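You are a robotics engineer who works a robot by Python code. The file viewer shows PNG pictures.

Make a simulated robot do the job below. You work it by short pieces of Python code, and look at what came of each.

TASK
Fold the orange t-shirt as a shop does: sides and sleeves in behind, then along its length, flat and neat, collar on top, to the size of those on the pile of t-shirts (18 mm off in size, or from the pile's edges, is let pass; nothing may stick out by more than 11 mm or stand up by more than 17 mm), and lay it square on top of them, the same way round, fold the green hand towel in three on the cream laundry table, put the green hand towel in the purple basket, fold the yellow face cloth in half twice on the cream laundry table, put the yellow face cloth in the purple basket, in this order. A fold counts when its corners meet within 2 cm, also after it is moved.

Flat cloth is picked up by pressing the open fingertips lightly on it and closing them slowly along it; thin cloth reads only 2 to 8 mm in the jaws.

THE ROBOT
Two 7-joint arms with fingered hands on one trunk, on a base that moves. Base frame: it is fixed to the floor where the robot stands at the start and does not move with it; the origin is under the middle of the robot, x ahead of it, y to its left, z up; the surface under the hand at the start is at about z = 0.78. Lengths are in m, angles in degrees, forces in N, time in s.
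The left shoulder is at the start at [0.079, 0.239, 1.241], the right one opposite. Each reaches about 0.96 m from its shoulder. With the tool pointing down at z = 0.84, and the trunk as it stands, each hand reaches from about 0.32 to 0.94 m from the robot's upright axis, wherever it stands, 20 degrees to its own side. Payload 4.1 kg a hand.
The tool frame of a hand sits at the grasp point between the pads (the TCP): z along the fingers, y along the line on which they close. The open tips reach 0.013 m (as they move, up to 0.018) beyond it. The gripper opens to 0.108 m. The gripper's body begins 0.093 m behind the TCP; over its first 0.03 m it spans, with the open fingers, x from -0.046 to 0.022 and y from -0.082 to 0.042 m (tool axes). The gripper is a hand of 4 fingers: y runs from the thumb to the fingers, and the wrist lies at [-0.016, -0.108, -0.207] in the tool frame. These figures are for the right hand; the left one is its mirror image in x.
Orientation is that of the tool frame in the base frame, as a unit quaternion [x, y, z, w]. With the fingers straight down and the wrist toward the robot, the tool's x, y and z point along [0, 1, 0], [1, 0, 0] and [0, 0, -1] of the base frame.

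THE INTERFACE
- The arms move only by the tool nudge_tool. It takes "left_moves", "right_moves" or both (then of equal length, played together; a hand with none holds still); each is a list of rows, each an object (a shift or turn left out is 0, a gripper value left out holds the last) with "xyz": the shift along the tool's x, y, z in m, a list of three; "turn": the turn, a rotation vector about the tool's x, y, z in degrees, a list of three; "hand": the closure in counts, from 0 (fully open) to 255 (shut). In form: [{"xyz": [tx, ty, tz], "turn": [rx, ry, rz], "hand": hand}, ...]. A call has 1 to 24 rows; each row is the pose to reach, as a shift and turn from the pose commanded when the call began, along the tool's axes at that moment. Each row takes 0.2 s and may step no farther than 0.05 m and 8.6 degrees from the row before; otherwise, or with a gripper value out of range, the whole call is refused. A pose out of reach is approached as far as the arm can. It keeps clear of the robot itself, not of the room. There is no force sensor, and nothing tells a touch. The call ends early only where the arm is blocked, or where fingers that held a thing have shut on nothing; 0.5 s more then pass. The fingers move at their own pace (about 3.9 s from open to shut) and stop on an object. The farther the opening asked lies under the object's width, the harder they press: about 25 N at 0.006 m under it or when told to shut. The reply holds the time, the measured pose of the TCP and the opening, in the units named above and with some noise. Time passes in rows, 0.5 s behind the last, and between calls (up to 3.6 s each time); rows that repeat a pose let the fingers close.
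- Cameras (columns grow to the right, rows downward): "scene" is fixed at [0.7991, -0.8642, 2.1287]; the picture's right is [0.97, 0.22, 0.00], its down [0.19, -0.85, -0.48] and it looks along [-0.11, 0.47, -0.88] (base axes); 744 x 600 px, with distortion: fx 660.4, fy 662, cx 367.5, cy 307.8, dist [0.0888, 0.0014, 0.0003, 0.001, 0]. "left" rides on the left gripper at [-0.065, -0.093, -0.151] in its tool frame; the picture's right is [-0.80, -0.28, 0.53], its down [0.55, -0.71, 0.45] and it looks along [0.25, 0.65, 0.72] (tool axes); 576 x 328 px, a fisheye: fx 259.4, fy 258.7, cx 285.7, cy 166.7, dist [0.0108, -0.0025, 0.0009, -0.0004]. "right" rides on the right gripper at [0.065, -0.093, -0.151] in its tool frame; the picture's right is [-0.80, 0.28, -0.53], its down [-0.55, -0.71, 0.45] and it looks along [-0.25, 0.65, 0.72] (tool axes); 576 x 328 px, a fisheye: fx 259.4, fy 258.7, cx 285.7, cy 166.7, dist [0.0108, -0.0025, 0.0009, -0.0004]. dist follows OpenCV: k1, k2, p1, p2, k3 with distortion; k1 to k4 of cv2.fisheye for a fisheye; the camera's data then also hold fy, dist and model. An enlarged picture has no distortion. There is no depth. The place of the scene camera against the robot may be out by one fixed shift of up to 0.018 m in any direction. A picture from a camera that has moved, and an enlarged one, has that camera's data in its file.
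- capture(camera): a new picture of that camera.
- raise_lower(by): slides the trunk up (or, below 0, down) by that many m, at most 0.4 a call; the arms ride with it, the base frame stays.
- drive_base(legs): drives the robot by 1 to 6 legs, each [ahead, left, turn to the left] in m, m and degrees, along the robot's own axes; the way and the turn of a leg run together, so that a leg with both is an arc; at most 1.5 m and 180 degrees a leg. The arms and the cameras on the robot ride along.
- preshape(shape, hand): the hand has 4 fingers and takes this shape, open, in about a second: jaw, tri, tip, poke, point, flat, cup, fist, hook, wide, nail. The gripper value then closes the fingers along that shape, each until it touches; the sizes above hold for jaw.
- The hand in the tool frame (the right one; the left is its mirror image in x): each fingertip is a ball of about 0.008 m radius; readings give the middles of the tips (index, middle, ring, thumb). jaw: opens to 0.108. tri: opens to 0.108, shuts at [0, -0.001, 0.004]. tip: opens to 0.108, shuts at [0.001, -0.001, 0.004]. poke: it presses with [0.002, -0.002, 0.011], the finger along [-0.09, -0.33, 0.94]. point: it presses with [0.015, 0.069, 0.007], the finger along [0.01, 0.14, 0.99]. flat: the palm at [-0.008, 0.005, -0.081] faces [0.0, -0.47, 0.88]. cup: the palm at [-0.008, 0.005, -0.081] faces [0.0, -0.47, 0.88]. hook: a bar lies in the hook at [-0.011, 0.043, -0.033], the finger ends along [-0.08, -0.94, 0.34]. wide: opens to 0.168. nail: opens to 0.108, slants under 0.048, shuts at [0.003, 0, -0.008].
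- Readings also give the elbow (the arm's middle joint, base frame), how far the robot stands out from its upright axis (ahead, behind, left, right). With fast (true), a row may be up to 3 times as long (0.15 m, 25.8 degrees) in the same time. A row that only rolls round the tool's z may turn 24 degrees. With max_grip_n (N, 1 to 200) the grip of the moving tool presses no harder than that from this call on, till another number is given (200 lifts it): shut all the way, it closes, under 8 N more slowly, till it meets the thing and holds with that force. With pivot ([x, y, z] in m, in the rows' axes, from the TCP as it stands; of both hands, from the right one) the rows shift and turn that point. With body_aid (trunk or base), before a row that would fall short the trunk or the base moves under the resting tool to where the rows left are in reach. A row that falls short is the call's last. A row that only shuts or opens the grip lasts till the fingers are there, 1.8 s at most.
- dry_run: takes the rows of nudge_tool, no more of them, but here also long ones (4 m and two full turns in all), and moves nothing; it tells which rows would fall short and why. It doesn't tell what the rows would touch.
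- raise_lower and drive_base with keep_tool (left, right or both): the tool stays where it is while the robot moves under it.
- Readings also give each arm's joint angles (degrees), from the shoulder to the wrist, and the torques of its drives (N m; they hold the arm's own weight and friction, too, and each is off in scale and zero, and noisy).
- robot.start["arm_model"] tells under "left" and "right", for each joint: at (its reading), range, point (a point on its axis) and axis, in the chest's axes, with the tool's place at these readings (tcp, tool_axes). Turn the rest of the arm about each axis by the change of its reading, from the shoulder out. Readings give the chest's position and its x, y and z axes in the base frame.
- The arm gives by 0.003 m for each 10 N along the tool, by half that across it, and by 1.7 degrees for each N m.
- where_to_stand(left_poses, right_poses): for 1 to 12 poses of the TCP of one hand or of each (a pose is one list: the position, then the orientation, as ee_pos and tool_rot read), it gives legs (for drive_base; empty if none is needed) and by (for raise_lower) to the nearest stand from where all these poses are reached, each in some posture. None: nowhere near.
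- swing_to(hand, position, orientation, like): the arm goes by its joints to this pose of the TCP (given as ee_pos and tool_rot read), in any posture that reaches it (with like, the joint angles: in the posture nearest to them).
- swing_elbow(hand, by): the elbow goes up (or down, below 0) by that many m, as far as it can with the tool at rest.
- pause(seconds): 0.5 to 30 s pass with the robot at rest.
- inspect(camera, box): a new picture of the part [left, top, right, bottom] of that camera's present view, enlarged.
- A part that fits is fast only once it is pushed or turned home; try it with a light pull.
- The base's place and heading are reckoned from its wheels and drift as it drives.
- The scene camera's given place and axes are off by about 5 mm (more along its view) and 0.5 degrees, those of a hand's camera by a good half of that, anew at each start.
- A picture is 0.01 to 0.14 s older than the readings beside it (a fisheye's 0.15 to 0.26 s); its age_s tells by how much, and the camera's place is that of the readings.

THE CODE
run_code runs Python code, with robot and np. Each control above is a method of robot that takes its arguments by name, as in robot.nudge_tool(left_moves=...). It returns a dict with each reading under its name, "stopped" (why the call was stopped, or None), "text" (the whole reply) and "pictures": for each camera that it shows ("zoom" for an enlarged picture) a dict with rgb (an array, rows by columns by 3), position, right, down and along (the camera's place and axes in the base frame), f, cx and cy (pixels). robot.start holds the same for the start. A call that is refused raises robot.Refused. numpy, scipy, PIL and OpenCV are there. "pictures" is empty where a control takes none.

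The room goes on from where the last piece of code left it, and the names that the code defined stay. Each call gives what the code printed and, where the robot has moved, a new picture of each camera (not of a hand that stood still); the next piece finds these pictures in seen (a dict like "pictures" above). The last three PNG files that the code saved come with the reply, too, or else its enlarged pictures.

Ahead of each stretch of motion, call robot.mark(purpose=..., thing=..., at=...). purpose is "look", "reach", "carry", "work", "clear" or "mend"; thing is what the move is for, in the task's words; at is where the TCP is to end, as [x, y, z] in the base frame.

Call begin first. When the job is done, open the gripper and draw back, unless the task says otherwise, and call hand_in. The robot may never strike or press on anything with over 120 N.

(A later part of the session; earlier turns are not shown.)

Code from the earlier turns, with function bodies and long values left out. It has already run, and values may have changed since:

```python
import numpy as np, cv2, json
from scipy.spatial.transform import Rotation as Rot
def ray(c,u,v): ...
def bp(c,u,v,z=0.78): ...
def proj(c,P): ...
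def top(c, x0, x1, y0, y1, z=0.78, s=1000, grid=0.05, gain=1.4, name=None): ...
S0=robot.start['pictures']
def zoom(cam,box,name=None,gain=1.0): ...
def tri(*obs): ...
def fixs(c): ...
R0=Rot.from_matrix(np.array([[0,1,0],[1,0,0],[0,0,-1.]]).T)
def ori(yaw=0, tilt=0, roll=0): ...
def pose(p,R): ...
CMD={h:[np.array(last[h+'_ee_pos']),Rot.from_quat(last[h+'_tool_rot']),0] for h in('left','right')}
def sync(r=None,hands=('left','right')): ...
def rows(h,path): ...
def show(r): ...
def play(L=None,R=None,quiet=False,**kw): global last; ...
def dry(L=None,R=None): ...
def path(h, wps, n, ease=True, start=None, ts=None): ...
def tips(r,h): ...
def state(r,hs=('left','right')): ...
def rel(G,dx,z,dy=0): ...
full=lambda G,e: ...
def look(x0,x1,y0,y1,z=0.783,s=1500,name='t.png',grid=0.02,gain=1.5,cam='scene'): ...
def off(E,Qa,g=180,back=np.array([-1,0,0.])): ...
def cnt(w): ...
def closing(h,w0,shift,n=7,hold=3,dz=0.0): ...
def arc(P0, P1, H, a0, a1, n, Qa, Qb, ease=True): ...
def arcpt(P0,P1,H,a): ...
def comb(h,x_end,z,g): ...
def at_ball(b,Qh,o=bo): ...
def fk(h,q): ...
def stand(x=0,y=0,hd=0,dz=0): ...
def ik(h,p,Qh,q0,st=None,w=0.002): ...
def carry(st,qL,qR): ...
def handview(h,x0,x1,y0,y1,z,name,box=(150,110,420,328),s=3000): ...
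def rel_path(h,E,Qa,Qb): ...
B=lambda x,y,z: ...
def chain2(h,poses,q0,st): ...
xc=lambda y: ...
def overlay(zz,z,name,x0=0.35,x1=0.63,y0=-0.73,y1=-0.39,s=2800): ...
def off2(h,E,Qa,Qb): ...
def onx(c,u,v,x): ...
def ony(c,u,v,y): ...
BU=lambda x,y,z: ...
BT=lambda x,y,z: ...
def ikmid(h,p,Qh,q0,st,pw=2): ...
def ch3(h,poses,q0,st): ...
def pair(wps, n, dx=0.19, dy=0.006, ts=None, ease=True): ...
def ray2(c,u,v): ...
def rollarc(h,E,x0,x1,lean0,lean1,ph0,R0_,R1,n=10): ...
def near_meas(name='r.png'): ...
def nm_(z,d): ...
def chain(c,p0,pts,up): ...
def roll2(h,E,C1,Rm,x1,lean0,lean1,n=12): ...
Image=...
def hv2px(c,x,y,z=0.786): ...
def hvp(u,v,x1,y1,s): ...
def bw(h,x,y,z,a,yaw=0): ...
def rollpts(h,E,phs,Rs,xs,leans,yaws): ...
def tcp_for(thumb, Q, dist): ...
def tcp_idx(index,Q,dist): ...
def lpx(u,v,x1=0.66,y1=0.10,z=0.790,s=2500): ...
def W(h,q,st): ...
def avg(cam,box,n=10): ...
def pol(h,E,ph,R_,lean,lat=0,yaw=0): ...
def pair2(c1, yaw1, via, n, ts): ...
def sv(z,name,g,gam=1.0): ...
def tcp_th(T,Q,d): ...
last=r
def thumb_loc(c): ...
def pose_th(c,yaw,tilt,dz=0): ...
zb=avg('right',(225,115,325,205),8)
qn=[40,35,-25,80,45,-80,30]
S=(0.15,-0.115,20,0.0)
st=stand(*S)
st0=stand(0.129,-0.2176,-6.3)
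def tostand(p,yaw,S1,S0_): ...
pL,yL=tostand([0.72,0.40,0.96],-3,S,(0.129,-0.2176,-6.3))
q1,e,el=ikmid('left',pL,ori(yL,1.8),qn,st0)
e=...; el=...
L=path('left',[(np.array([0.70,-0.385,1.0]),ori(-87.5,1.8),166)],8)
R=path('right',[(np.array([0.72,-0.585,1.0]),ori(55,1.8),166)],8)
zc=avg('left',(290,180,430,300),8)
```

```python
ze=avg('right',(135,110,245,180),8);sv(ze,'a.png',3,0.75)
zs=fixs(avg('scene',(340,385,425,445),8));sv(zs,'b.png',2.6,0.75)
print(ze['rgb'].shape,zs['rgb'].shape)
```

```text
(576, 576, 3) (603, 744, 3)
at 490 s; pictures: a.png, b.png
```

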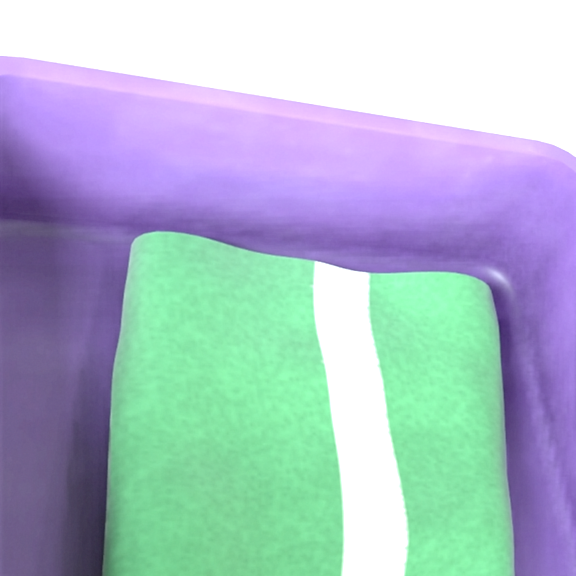

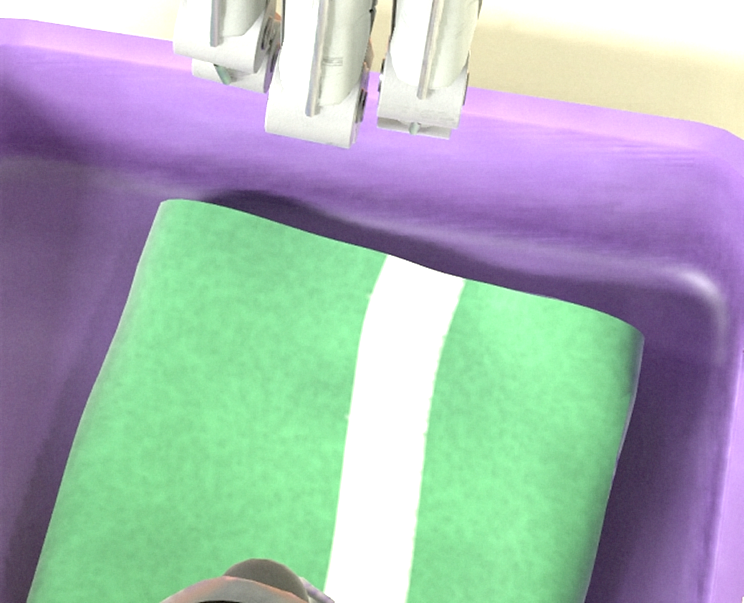

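```python
print('fold top',tri((ze,158,232),(zs,178,199)),tri((ze,158,232),(zb,168,121)))
print('fold side',tri((ze,132,243),(zs,160,206)))
print('stripe L',tri((ze,314,261),(zs,387,254)),tri((ze,314,261),(zb,305,262)),tri((ze,314,261),(zs,387,254),(zc,232,363)))
print('stripe R',tri((ze,370,272),(zs,465,280)),tri((ze,370,272),(zs,465,280),(zc,188,378)))
print('crest',tri((ze,493,293),(zs,643,338),(zc,83,402)))
P=[bp(ze,u,v,zz) for (u,v) in [(132,243),(158,232)] for zz in (0.795,0.80,0.805,0.81)];print(np.round(P,3),np.round(proj(zc,P)))
```

```text
fold top (array([ 0.6685, -0.3868,  0.8123]), array([0.0019, 0.0019])) (array([ 0.6668, -0.3828,  0.8068]), array([0.0016, 0.0016]))
fold side (array([ 0.6631, -0.3852,  0.8015]), array([0.0025, 0.0025]))
stripe L (array([ 0.7197, -0.3854,  0.8036]), array([0.0025, 0.0025])) (array([ 0.7198, -0.3799,  0.7992]), array([0.0001, 0.0001])) (array([ 0.7201, -0.3831,  0.7997]), array([0.0025, 0.0029, 0.0006]))
stripe R (array([ 0.7394, -0.3873,  0.8034]), array([0.0027, 0.0027])) (array([ 0.7396, -0.3849,  0.799 ]), array([0.0027, 0.0031, 0.0009]))
crest (array([ 0.7843, -0.3916,  0.804 ]), array([0.0028, 0.0031, 0.0013]))
[[ 0.662 -0.379  0.795]
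 [ 0.661 -0.382  0.8  ]
 [ 0.661 -0.386  0.805]
 [ 0.66  -0.389  0.81 ]
 [ 0.67  -0.373  0.795]
 [ 0.669 -0.376  0.8  ]
 [ 0.668 -0.38   0.805]
 [ 0.668 -0.384  0.81 ]] [[380. 313.]
 [374. 300.]
 [367. 287.]
 [361. 274.]
 [369. 337.]
 [362. 324.]
 [356. 311.]
 [350. 297.]]
at 490 s; pictures: none, as the robot has not moved
```

```python
c0=fixs(S0['scene'])
Image.fromarray(np.clip(c0['rgb']*1.4,0,255).astype(np.uint8)).save('a.png')
top(c0,0.3,1.05,-0.4,0.6,z=0.783,s=1000,grid=0.05,gain=1.6,name='b.png')
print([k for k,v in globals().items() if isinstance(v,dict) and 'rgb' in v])
```

```text
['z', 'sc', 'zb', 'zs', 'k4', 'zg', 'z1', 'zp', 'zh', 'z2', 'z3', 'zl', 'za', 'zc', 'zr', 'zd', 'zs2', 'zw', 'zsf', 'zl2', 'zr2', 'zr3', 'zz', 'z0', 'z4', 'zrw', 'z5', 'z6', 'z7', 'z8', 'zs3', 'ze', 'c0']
at 490 s; pictures: a.png, b.png
```

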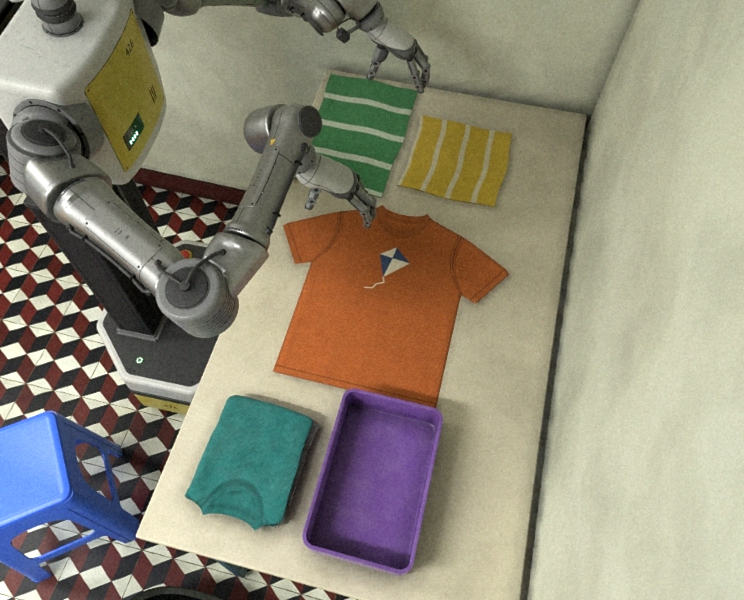

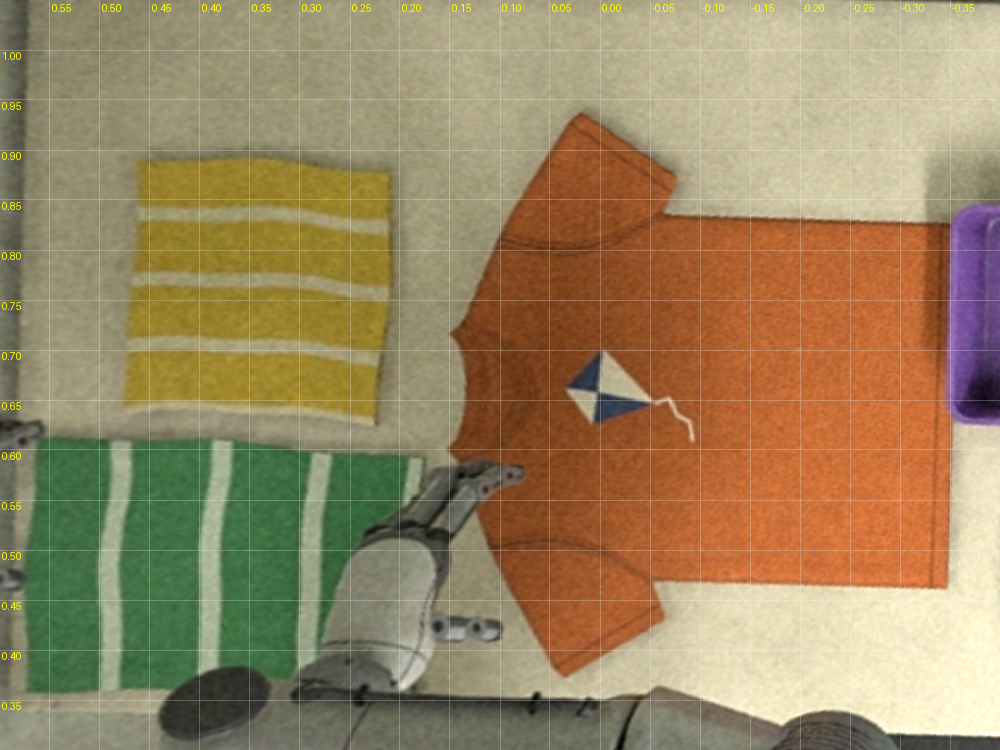

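```python
pL,yL=tostand([0.72,0.40,0.95],-3,S,(0.129,-0.2176,-6.3))
q1,e,el=ikmid('left',pL,ori(yL,1.8),qn,st0)
robot.mark(purpose='reach',thing='yellow face cloth',at=[0.72,0.40,0.95])
r=robot.swing_to(hand='left',position=[float(a) for a in pL],orientation=[float(a) for a in ori(yL,1.8).as_quat()],like=[float(a) for a in q1]);last=r;sync(r,('left',));print(r['stopped'],r['left_joint angles'],r['left_ee_pos'],r['left_elbow'],r['robot x, y, heading'])
x0,y0,h0=r['robot x, y, heading']
d=Rot.from_euler('z',-h0,degrees=True).apply([S[0]-x0,S[1]-y0,0]);print(d,S[2]-h0)
```

```text
None [49.5, 63.0, -54.7, 104.1, 56.3, -52.3, 32.5] [0.8677, -0.0085, 0.9499] [0.504, 0.278, 1.16] [0.129, -0.2175, -6.3]
[0.0096 0.1042 0.    ] 26.3
at 493 s; pictures: scene, left
```

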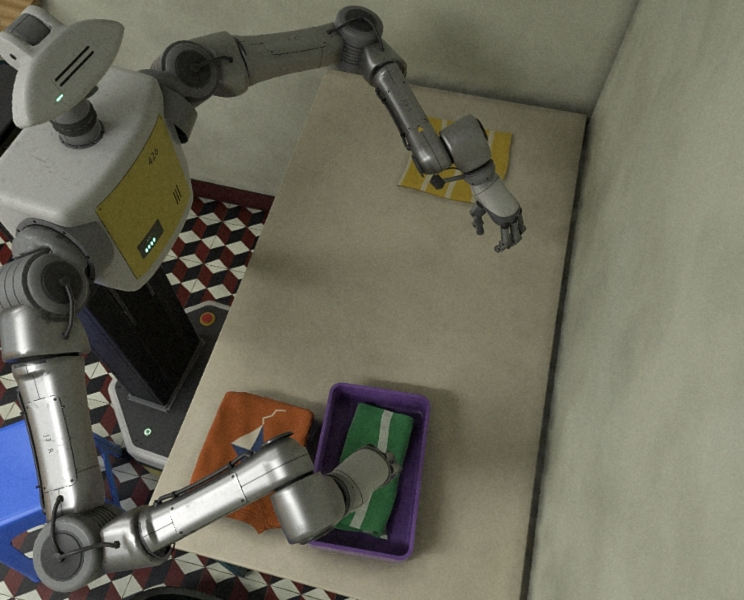

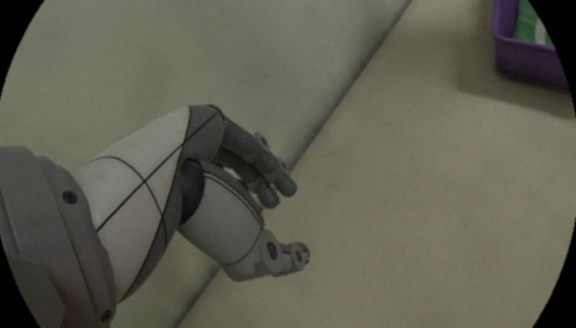

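```python
S=(0.148,-0.13,20,0.0)
d=Rot.from_euler('z',-h0,degrees=True).apply([S[0]-x0,S[1]-y0,0]);th=S[2]-h0
al=Rot.from_euler('z',-th/2,degrees=True).apply(d)/np.sinc(th/360);print(al)
robot.mark(purpose='reach',thing='yellow face cloth',at=[0.72,0.385,0.95])
r=robot.drive_base(legs=[[float(al[0]),float(al[1]),float(th)]]);last=r;sync(r);print(r['stopped'],r['robot x, y, heading']);show(r);print(r['right_joint angles'],r['left_joint angles'])
for h in CMD:print(h,CMD[h][0],(CMD[h][1]*R0.inv()).as_euler('ZXY',degrees=True))
```

```text
[0.0296 0.0854 0.    ]
None [0.1531, -0.1319, 19.8]
left [0.7205, 0.3795, 0.951] err mm [0. 0. 0.] rot [0. 0. 0.] w 0.0394 elbow [0.267, 0.478, 1.16]
right [0.8404, -0.2022, 1.0007] err mm [0. 0. 0.] rot [0. 0. 0.] w 0.0387 elbow [0.595, -0.542, 1.104]
t 494.8 out [0.78, 0.29, 0.61, 0.62] chest [0.1561, -0.1303, 1.2397]
[35.6, 58.5, -19.8, 108.6, 86.0, -76.2, -20.7] [49.6, 63.0, -54.7, 104.0, 56.3, -52.2, 32.4]
left [0.7205 0.3795 0.951 ] [-3.2412 -0.0283 -1.8646]
right [ 0.8404 -0.2022  1.0007] [81.3962  0.0147 -1.7228]
at 495 s; pictures: scene, right, left
```

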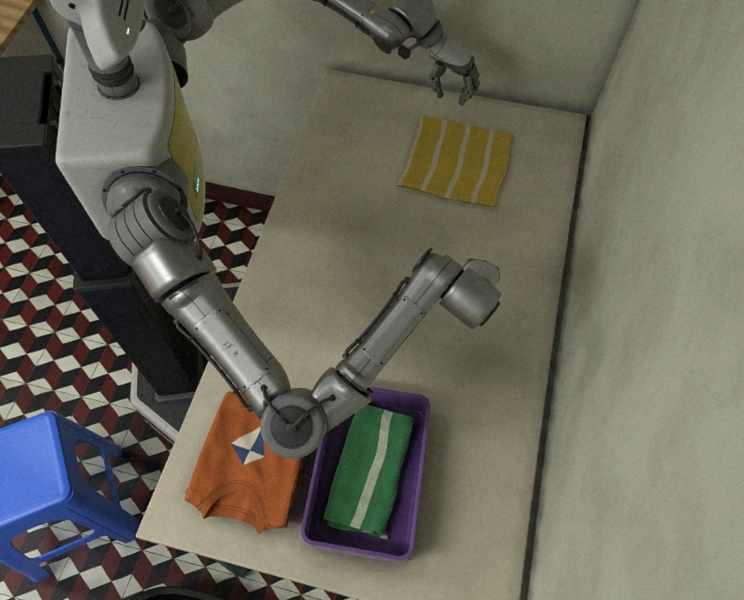

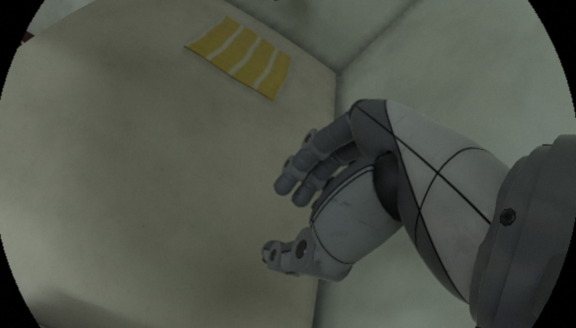

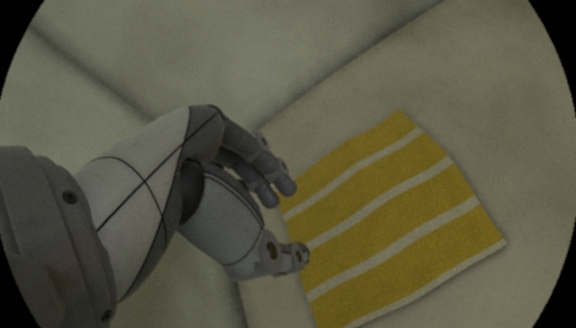

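```python
zl=handview('left',0.58,0.94,0.16,0.52,0.784,'b.png',box=(270,90,530,328),s=2200)
z=look(0.58,0.94,0.16,0.52,z=0.784,s=2200,name='a.png',gain=1.8)
```

```text
at 495 s; pictures: b.png, a.png
```

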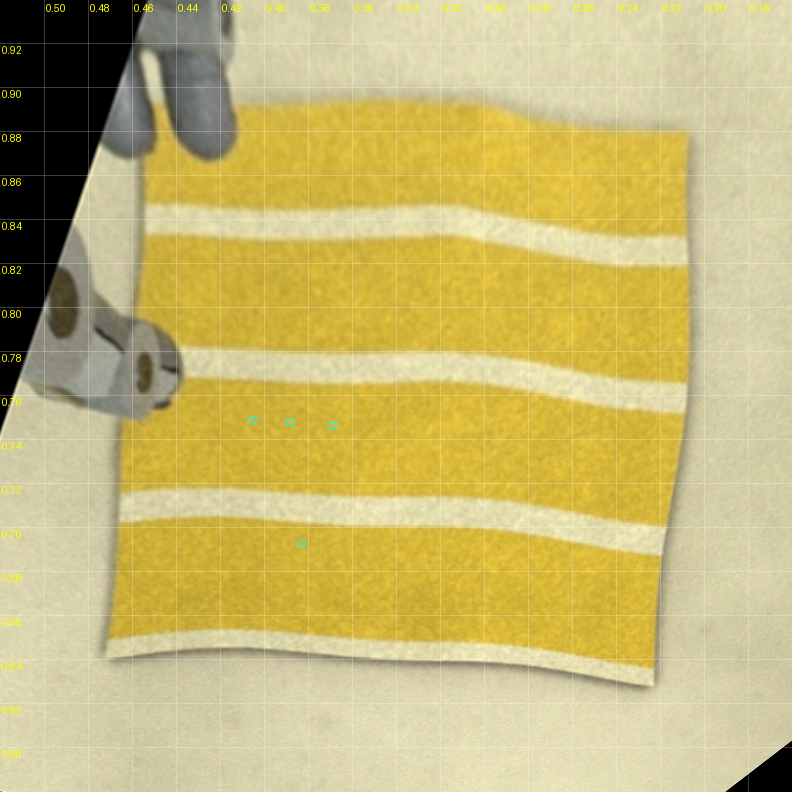

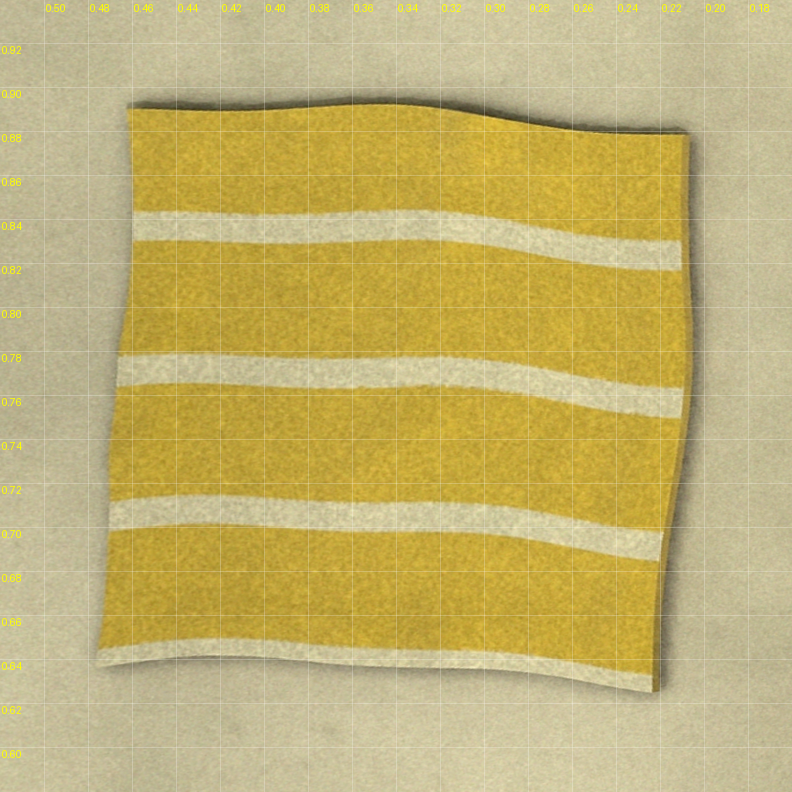

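```python
gL=np.array([0.7672,0.4325,0.7927]);gR=np.array([0.7575,0.2465,0.7927])
QL=ori(-3.2,1.8);QR=ori(-3.2,1.6)
n=15
L=path('left',[(gL+[-0.004,-0.002,0.10],QL,None),(gL+[0,0,0.045],QL,None)],n)
R=path('right',[(np.array([0.775,0.17,0.91]),ori(12,1.6),None),(gR+[0,0,0.045],QR,None)],n)
d=robot.dry_run(left_moves=rows('left',L),right_moves=rows('right',R));print(d['text'][:800])
```

```text
every row is in reach
left fingertips at the last pose, as now bent (base frame): [[0.794, 0.424, 0.834], [0.794, 0.443, 0.834], [0.796, 0.461, 0.838], [0.74, 0.438, 0.833]]
right fingertips at the last pose, as now bent (base frame): [[0.785, 0.255, 0.833], [0.785, 0.236, 0.833], [0.784, 0.219, 0.837], [0.731, 0.247, 0.833]]
at 495 s; pictures: scene
```

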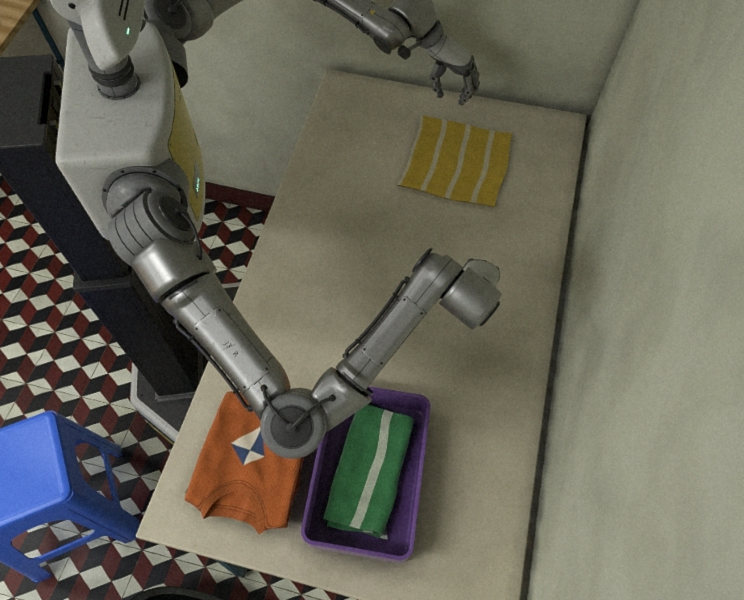

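```python
robot.mark(purpose='reach',thing='yellow face cloth',at=[float(a) for a in gR])
r=play(L,R);state(r);print(r['right_joint angles'],r['left_joint angles'])
zl=handview('left',0.58,0.94,0.16,0.52,0.784,'a.png',box=(200,0,576,328),s=2200)
zr=handview('right',0.58,0.94,0.16,0.52,0.784,'b.png',box=(0,0,400,328),s=2200)
```

```text
left [0.7674, 0.4347, 0.8362] err mm [ 0.2  2.2 -1.5] rot [-0.2 -0.1  0. ] w 0.0394 elbow [0.312, 0.442, 1.107]
right [0.7576, 0.2478, 0.8367] err mm [ 0.1  1.3 -1. ] rot [-0.1 -0.   0.1] w 0.0387 elbow [0.562, -0.096, 1.062]
t 499.0 out [0.84, 0.29, 0.56, 0.32] chest [0.1558, -0.1257, 1.2397]
  left z 0.8362 dz -1.5 w 0.0394 tipz [0.8247 0.8253 0.8284 0.8251] loc [ 0.0265  0.0044  0.0269  0.0037  0.0268  0.0006 -0.0276  0.0022] tq [24.1, 13.51, 8.62, 1.44, -0.92, 0.89]
  right z 0.8367 dz -1.0 w 0.0387 tipz [0.8254 0.8253 0.8293 0.8249] loc [ 0.0259  0.004   0.0274  0.0042  0.0268  0.0002 -0.0268  0.003 ] tq [28.18, -0.76, 7.79, 3.26, -0.83, -0.16]
[63.2, -6.2, -69.1, 54.6, 18.2, -86.2, 96.9] [48.5, 51.6, -58.0, 79.0, 60.1, -40.6, 16.5]
at 499 s; pictures: scene, right, left, a.png, b.png
```

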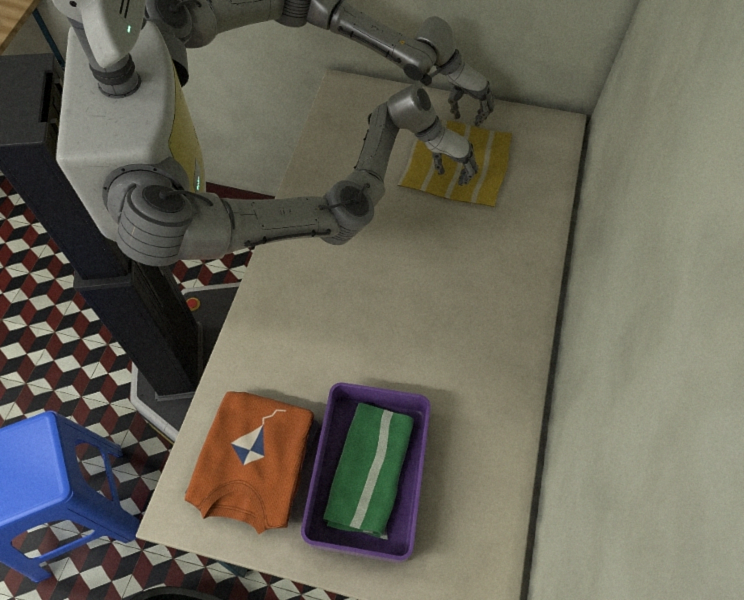

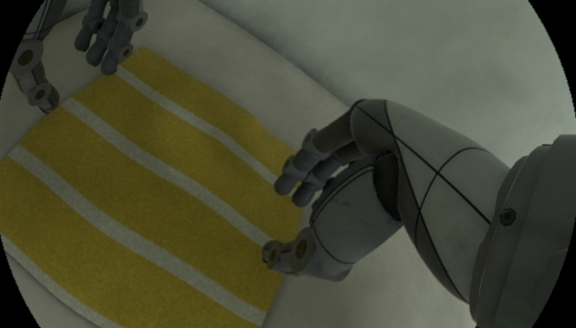

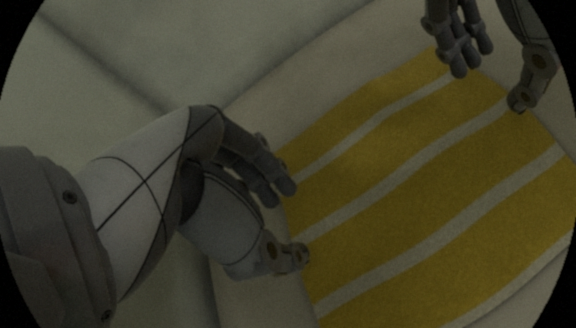

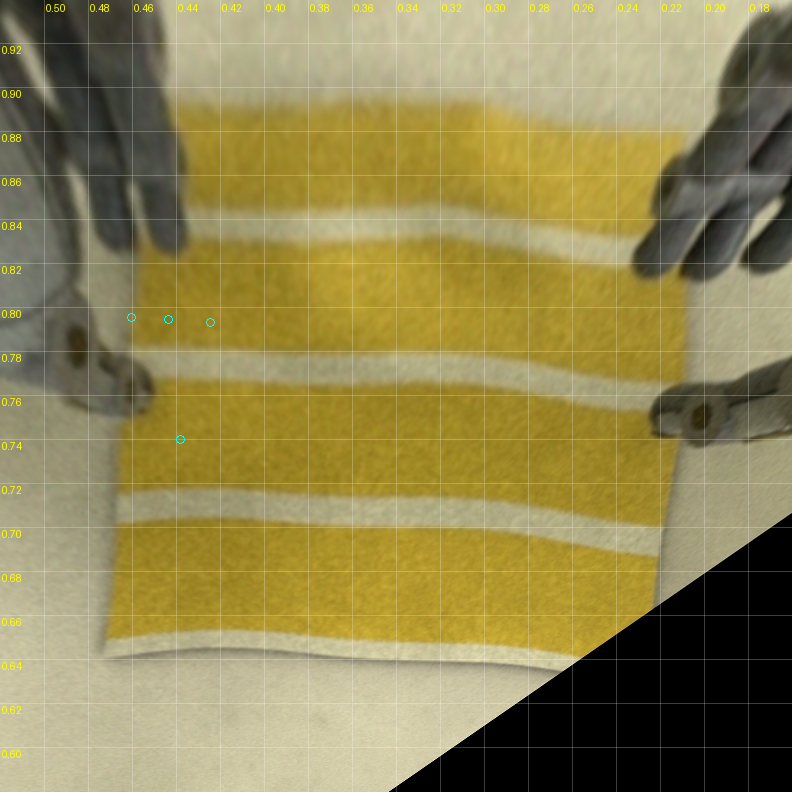

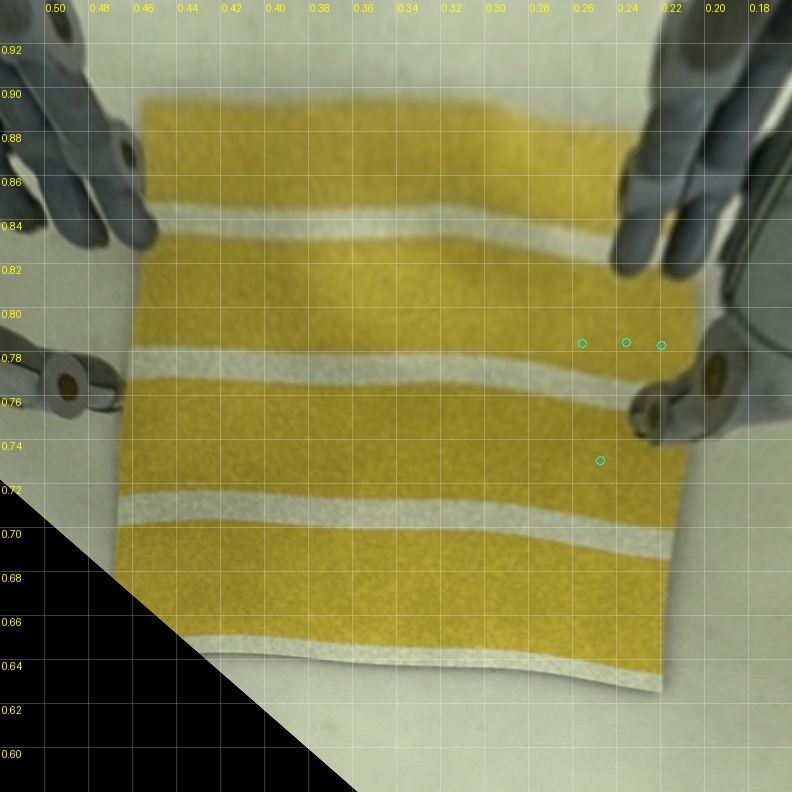

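```python
gL=np.array([0.7673,0.430,0.7935]);gR=np.array([0.7575,0.2455,0.7933])
robot.mark(purpose='reach',thing='yellow face cloth',at=[float(a) for a in gR])
L=[(gL+[0,0,dz],QL,None) for dz in(0.025,0.010,0.003,0)]
R=[(gR+[0,0,dz],QR,None) for dz in(0.025,0.010,0.003,0)]
r=play(L,R);state(r)
```

```text
left [0.7678, 0.4321, 0.7953] err mm [0.5 2.1 1.8] rot [-0.1 -0.1  0. ] w 0.0397 elbow [0.32, 0.428, 1.086]
right [0.7576, 0.2468, 0.7952] err mm [0.1 1.3 1.9] rot [-0.  -0.1  0.2] w 0.039 elbow [0.565, -0.091, 1.074]
t 500.3 out [0.84, 0.29, 0.55, 0.32] chest [0.1542, -0.1266, 1.2401]
  left z 0.7953 dz 1.8 w 0.0397 tipz [0.785  0.7845 0.7876 0.7833] loc [ 0.0269  0.0032  0.0269  0.0037  0.0268  0.0006 -0.0281  0.003 ] tq [20.69, 11.51, 5.89, 1.43, -0.55, 0.42]
  right z 0.7952 dz 1.9 w 0.039 tipz [0.784  0.7841 0.7878 0.7834] loc [ 0.0259  0.004   0.0262  0.0039  0.0268  0.0002 -0.0268  0.003 ] tq [24.2, 1.27, 6.34, 1.28, -0.09, -0.53]
at 500 s; pictures: scene, right, left
```

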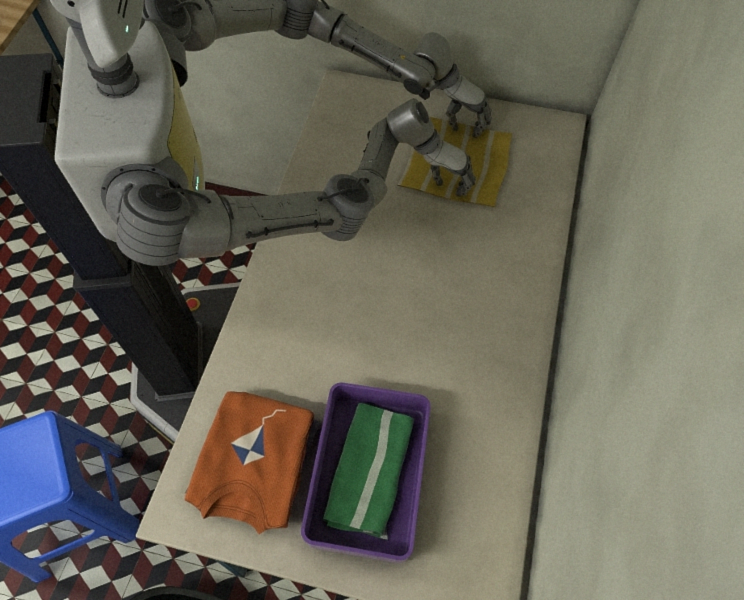

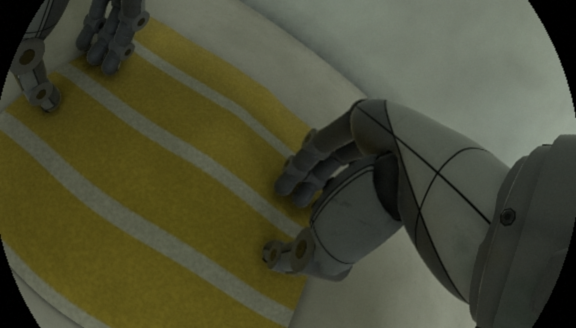

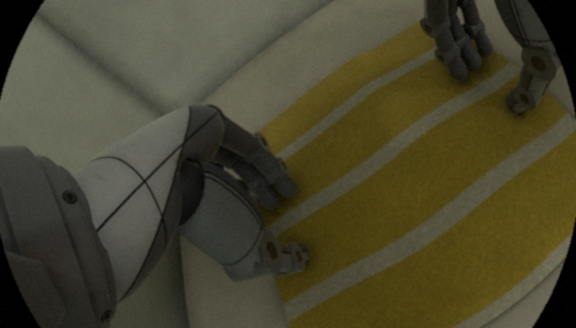

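```python
robot.mark(purpose='work',thing='yellow face cloth',at=[float(a) for a in gR])
cs=[180,194,208,222,236,250,255,255,255]
L=[(gL+[0,0,-0.0006],QL,c) for c in cs];R=[(gR+[0,0,-0.0005],QR,c) for c in cs]
r=play(L,R,max_grip_n=14);state(r)
zl=handview('left',0.58,0.94,0.16,0.52,0.784,'a.png',box=(200,0,576,328),s=2200)
zr=handview('right',0.58,0.94,0.16,0.52,0.784,'b.png',box=(0,0,400,328),s=2200)
```

```text
left [0.7682, 0.4317, 0.7944] err mm [0.9 1.7 1.5] rot [-0.3 -0.3  0. ] w 0.0112 elbow [0.319, 0.428, 1.086]
right [0.7589, 0.2465, 0.7942] err mm [1.4 1.  1.4] rot [ 0.  -0.2  0.1] w 0.0128 elbow [0.567, -0.09, 1.077]
t 503.1 out [0.83, 0.29, 0.55, 0.32] chest [0.1548, -0.1266, 1.2406]
  left z 0.7944 dz 1.5 w 0.0112 tipz [0.7835 0.7842 0.7861 0.7861] loc [ 0.0119  0.0034  0.0118  0.0026  0.0084  0.0005 -0.006   0.0001] tq [21.02, 12.79, 6.3, 0.84, -0.62, 0.2]
  right z 0.7942 dz 1.4 w 0.0128 tipz [0.7837 0.7838 0.7864 0.7862] loc [ 0.0118  0.0029  0.0123  0.0028  0.0094  0.0001 -0.0063 -0.0002] tq [23.9, 0.01, 6.58, 1.81, 0.02, -0.28]
at 503 s; pictures: scene, right, left, a.png, b.png
```

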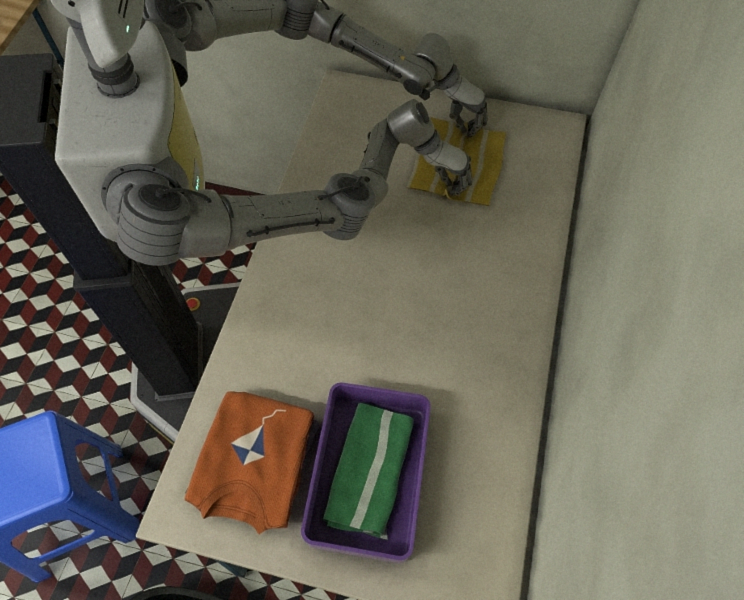

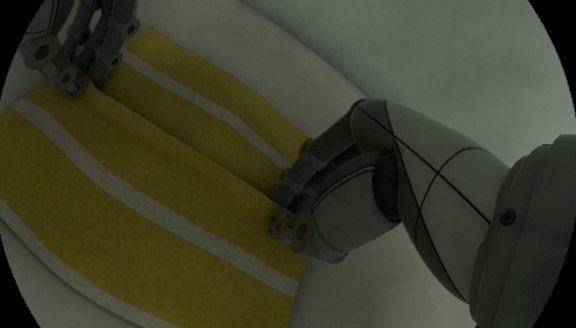

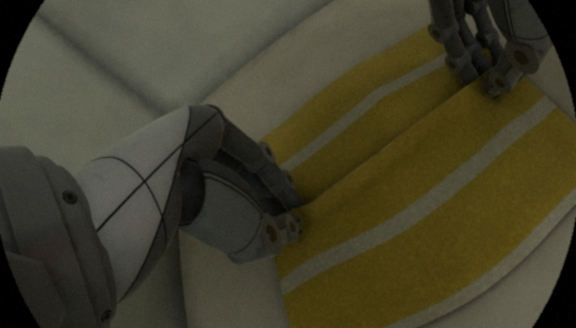

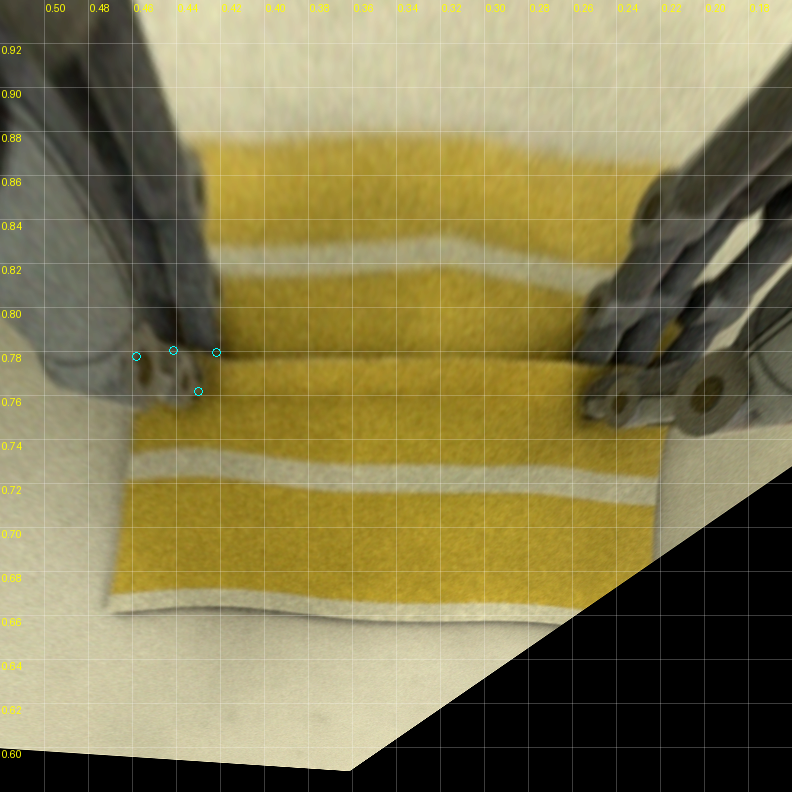

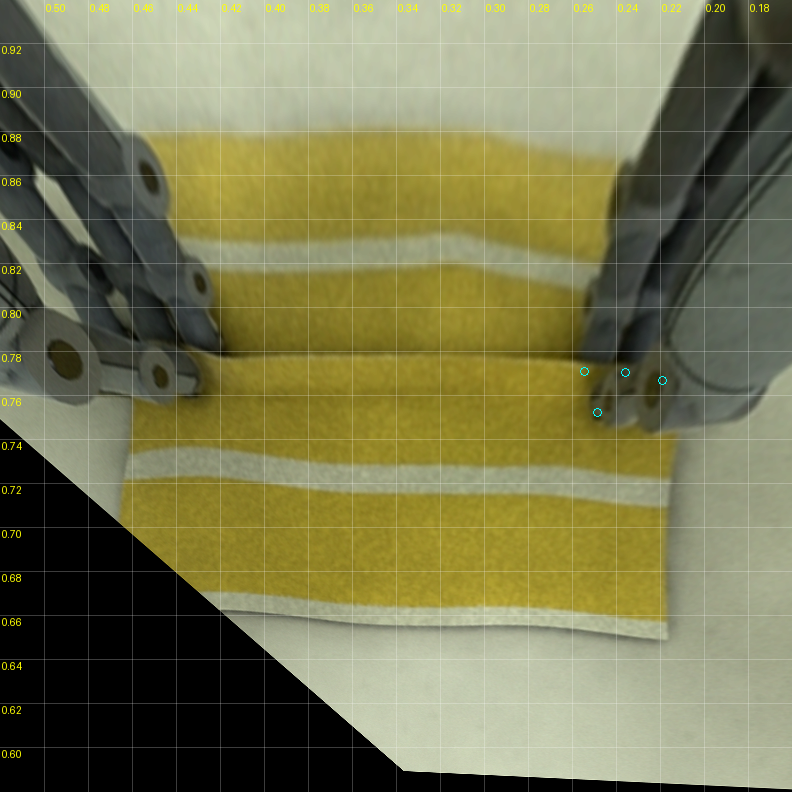

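```python
c0_=(CMD['left'][0]+CMD['right'][0])/2;d=CMD['left'][0]-CMD['right'][0];yw0=np.degrees(np.arctan2(d[1],d[0]));print(c0_,yw0)
H=np.array([0.795,0.15,0.925])
L,R=pair2(H,yw0+15,[(c0_+[0,0,0.05],yw0),(c0_+[0.003,-0.012,0.115],yw0),(np.array([0.775,0.27,0.928]),yw0+5)],16,[0.22,0.46,0.68,1.0])
print(max(np.linalg.norm(R[i+1][0]-R[i][0]) for i in range(len(R)-1)))
# test the landing too
u=np.array([np.cos(np.radians(11.8)),np.sin(np.radians(11.8)),0])
Lx=L[3::4]+[(L[-1][0]-0.16*u+[0,0,-0.125],ori(11.8,10),None)];Rx=R[3::4]+[(R[-1][0]-0.16*u+[0,0,-0.125],ori(11.8,10),None)]
d=robot.dry_run(left_moves=rows('left',Lx),right_moves=rows('right',Rx));print(d['text'][:600])
st=stand(0.153,-0.132,19.8)
q=last['right_joint angles']
for p,Q,_ in Rx:
    q,e,el=ik('right',p,Q,q,st);print(np.round(q),round(e,2),np.round(el,2))
q=last['left_joint angles']
for p,Q,_ in Lx:
    q,e,el=ik('left',p,Q,q,st);print(np.round(q),round(e,2),np.round(el,2))
```

```text
[0.7624 0.3377 0.7929] 86.95950424400911
0.02535378185850257
every row is in reach
left fingertips at the last pose, as now bent (base frame): [[0.634, 0.203, 0.798], [0.629, 0.221, 0.798], [0.622, 0.237, 0.801], [0.614, 0.206, 0.798]]
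right fingertips at the last pose, as now bent (base frame): [[0.669, 0.038, 0.798], [0.673, 0.021, 0.798], [0.672, 0.003, 0.801], [0.652, 0.028, 0.798]]
[ 70.  -4. -81.  56.  31. -83. 104.] 0.0 [ 0.58 -0.1   1.09]
[ 73.   3. -75.  69.  33. -93. 103.] 0.0 [ 0.62 -0.12  1.12]
[ 69.  20. -74.  90.  32. -91.  97.] 0.0 [ 0.67 -0.23  1.12]
[ 64.  33. -74. 101.  31. -85.  91.] 0.0 [ 0.68 -0.32  1.12]
[ 48.  28. -90. 113.   1. -96. 108.] 0.0 [ 0.62 -0.34  1.01]
[ 49.  51. -58.  78.  61. -41.  16.] 0.0 [0.32 0.44 1.11]
[ 53.  55. -56.  86.  61. -48.  21.] 0.0 [0.32 0.45 1.14]
[ 51.  50. -55.  98.  44. -60.  45.] 0.0 [0.33 0.43 1.11]
[ 52.  42. -57. 102.  33. -72.  60.] 0.0 [0.36 0.4  1.09]
[ 23.  45. -61. 118.  -3. -66.  72.] 0.0 [0.21 0.4  0.98]
at 503 s; pictures: scene
```

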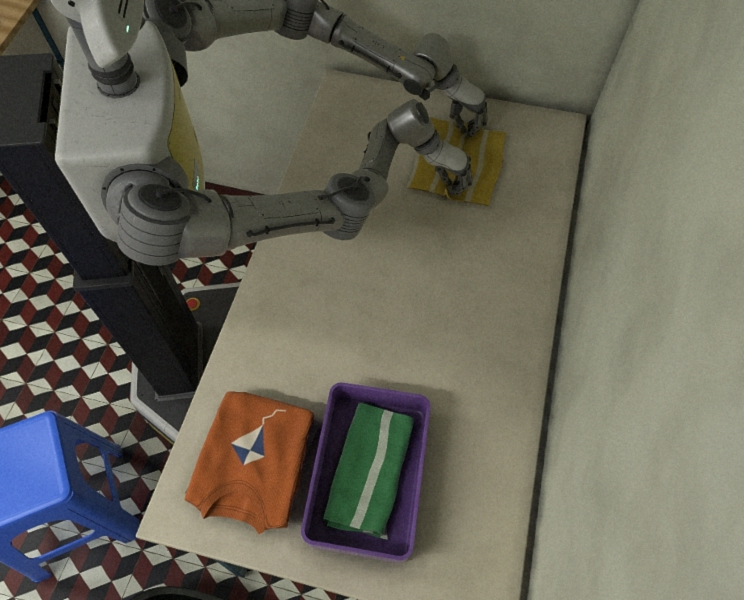

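```python
robot.mark(purpose='work',thing='yellow face cloth',at=[float(a) for a in R[-1][0]])
r=play(L,R);state(r);print(r['right_joint angles'],r['left_joint angles'])
zs=fixs(avg('scene',(380,130,540,300),6));sv(zs,'a.png',2.0,0.8)
```

```text
left [0.7761, 0.2423, 0.9244] err mm [ 0.2  1.9 -0.6] rot [-0.3  0.1 -0.1] w 0.0086 elbow [0.363, 0.404, 1.092]
right [0.8145, 0.0606, 0.9241] err mm [ 0.4  1.  -0.9] rot [ 0.  -0.2  0.2] w 0.0109 elbow [0.692, -0.32, 1.176]
t 507.0 out [0.77, 0.29, 0.51, 0.43] chest [0.1565, -0.1271, 1.2397]
  left z 0.9244 dz -0.6 w 0.0086 tipz [0.9134 0.9131 0.9162 0.9156] loc [ 0.0119  0.0034  0.011   0.0036  0.0058  0.0003 -0.0049  0.0007] tq [23.12, 9.58, 9.01, 2.16, -1.35, 0.52]
  right z 0.9241 dz -0.9 w 0.0109 tipz [0.9122 0.9122 0.9163 0.915 ] loc [ 0.0123  0.0043  0.0142  0.0044  0.0094  0.0001 -0.0047  0.001 ] tq [30.03, 7.92, 13.0, 1.05, -0.78, -0.55]
[72.0, 36.7, -84.5, 103.5, 35.7, -79.5, 99.1] [52.2, 42.5, -58.3, 102.9, 32.9, -71.7, 60.9]
at 507 s; pictures: scene, right, left, a.png
```

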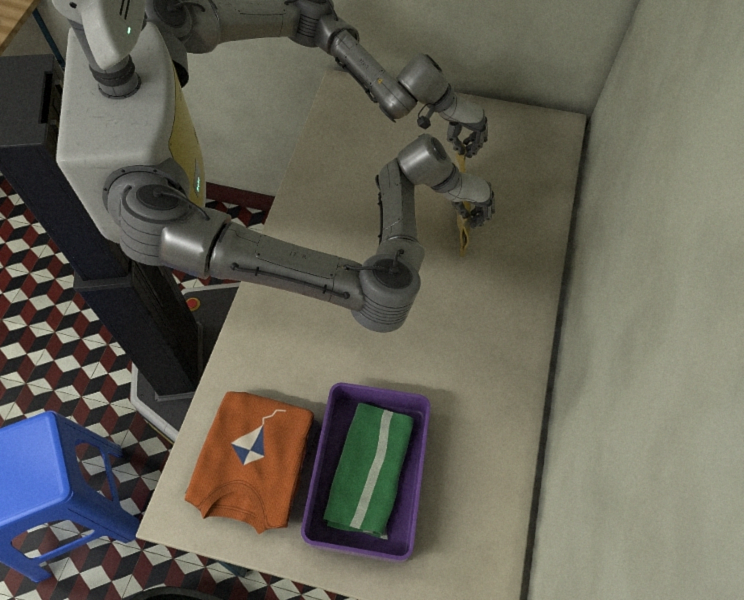

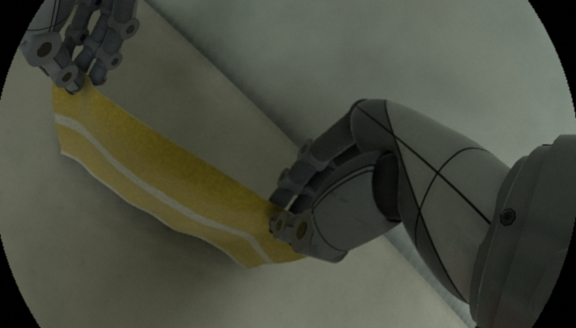

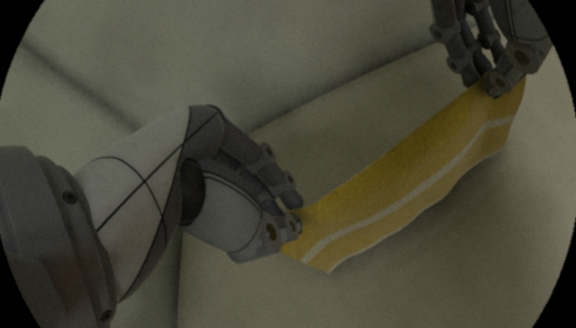

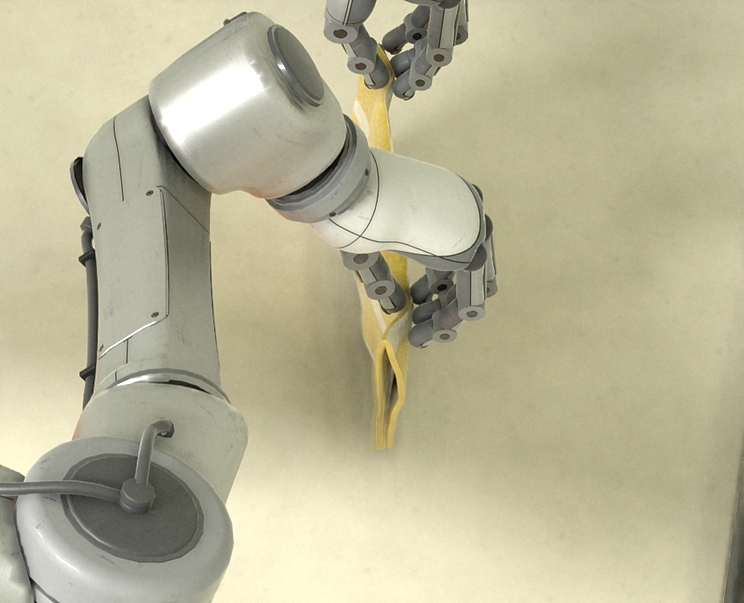

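```python
cl=seen['left'];cr=seen['right']
print(tri((cl,330,273),(cr,62,152)),tri((cl,503,151),(cr,249,268)),tri((cr,249,268),(zs,378,447)))
u=np.array([np.cos(np.radians(11.8)),np.sin(np.radians(11.8)),0]);yw=11.8
def land(h,t0):
    p=CMD[h][0].copy();z0=p[2]
    wp=[(0.012,0.906,2),(0.04,0.888,3),(0.075,0.866,5),(0.11,0.838,7),(0.14,0.813,9),(0.16,0.803,10)]
    return path(h,[(np.r_[(p-s*u)[:2],zz],ori(yw,t),None) for s,zz,t in wp],14)
L=land('left',1.8);R=land('right',1.6)
d=robot.dry_run(left_moves=rows('left',L),right_moves=rows('right',R));print(d['text'][:600])
```

```text
(array([0.7585, 0.2654, 0.8052]), array([0.0009, 0.0009])) (array([0.8385, 0.0113, 0.7511]), array([0.0021, 0.0021])) (array([0.819 , 0.0273, 0.8056]), array([0.0012, 0.0012]))
every row is in reach
left fingertips at the last pose, as now bent (base frame): [[0.633, 0.203, 0.8], [0.629, 0.221, 0.8], [0.62, 0.237, 0.803], [0.615, 0.206, 0.8]]
right fingertips at the last pose, as now bent (base frame): [[0.669, 0.038, 0.8], [0.673, 0.021, 0.8], [0.672, 0.003, 0.804], [0.653, 0.029, 0.8]]
at 508 s; pictures: scene
```

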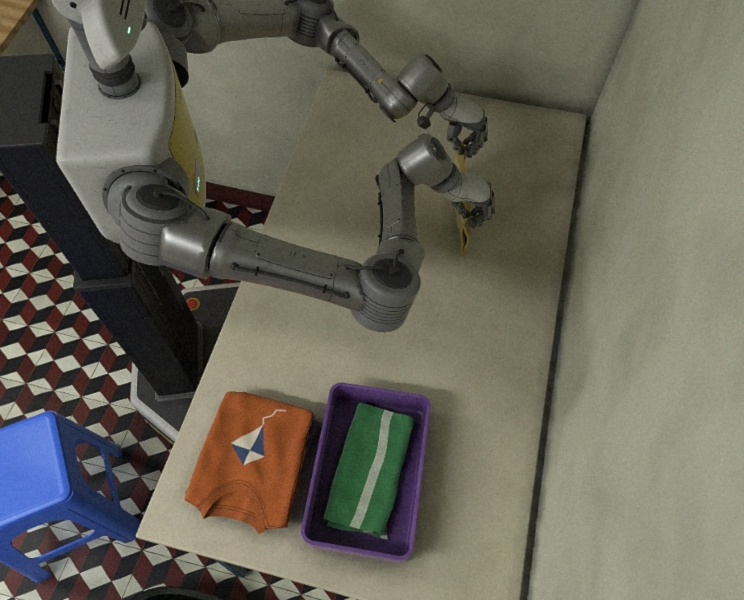

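```python
robot.mark(purpose='work',thing='yellow face cloth',at=[float(a) for a in R[-1][0]])
r=play(L,R);state(r);print(r['right_joint angles'],r['left_joint angles'])
z=look(0.56,0.86,-0.04,0.30,z=0.787,s=2400,name='a.png',gain=1.8)
zl=handview('left',0.56,0.86,-0.04,0.30,0.787,'b.png',box=(200,0,576,328),s=2400)
zr=handview('right',0.56,0.86,-0.04,0.30,0.787,'c.png',box=(0,0,400,328),s=2400)
```

```text
left [0.6198, 0.2087, 0.8025] err mm [ 0.6  1.  -0.5] rot [-0.4 -0.1 -0.2] w 0.0086 elbow [0.214, 0.411, 0.999]
right [0.6574, 0.0276, 0.803] err mm [-0.1  0.7  0. ] rot [ 0.   0.1 -0.1] w 0.0102 elbow [0.651, -0.322, 1.064]
t 511.5 out [0.61, 0.29, 0.56, 0.42] chest [0.1547, -0.1277, 1.2397]
  left z 0.8025 dz -0.5 w 0.0086 tipz [0.7933 0.7928 0.795  0.793 ] loc [ 0.0119  0.0034  0.011   0.0036  0.0058  0.0003 -0.0049  0.0007] tq [14.94, 8.25, 6.44, 4.95, -1.23, 0.35]
  right z 0.803 dz 0.0 w 0.0102 tipz [0.7929 0.7931 0.7965 0.7932] loc [ 0.0123  0.0043  0.0142  0.0044  0.0094  0.0001 -0.0047  0.001 ] tq [23.25, 4.08, 10.16, 3.68, -0.76, -0.67]
[57.2, 29.8, -99.8, 115.3, 7.1, -95.2, 119.1] [25.8, 47.0, -64.7, 118.8, -3.2, -66.1, 75.1]
at 512 s; pictures: scene, right, left, a.png, b.png, c.png
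```

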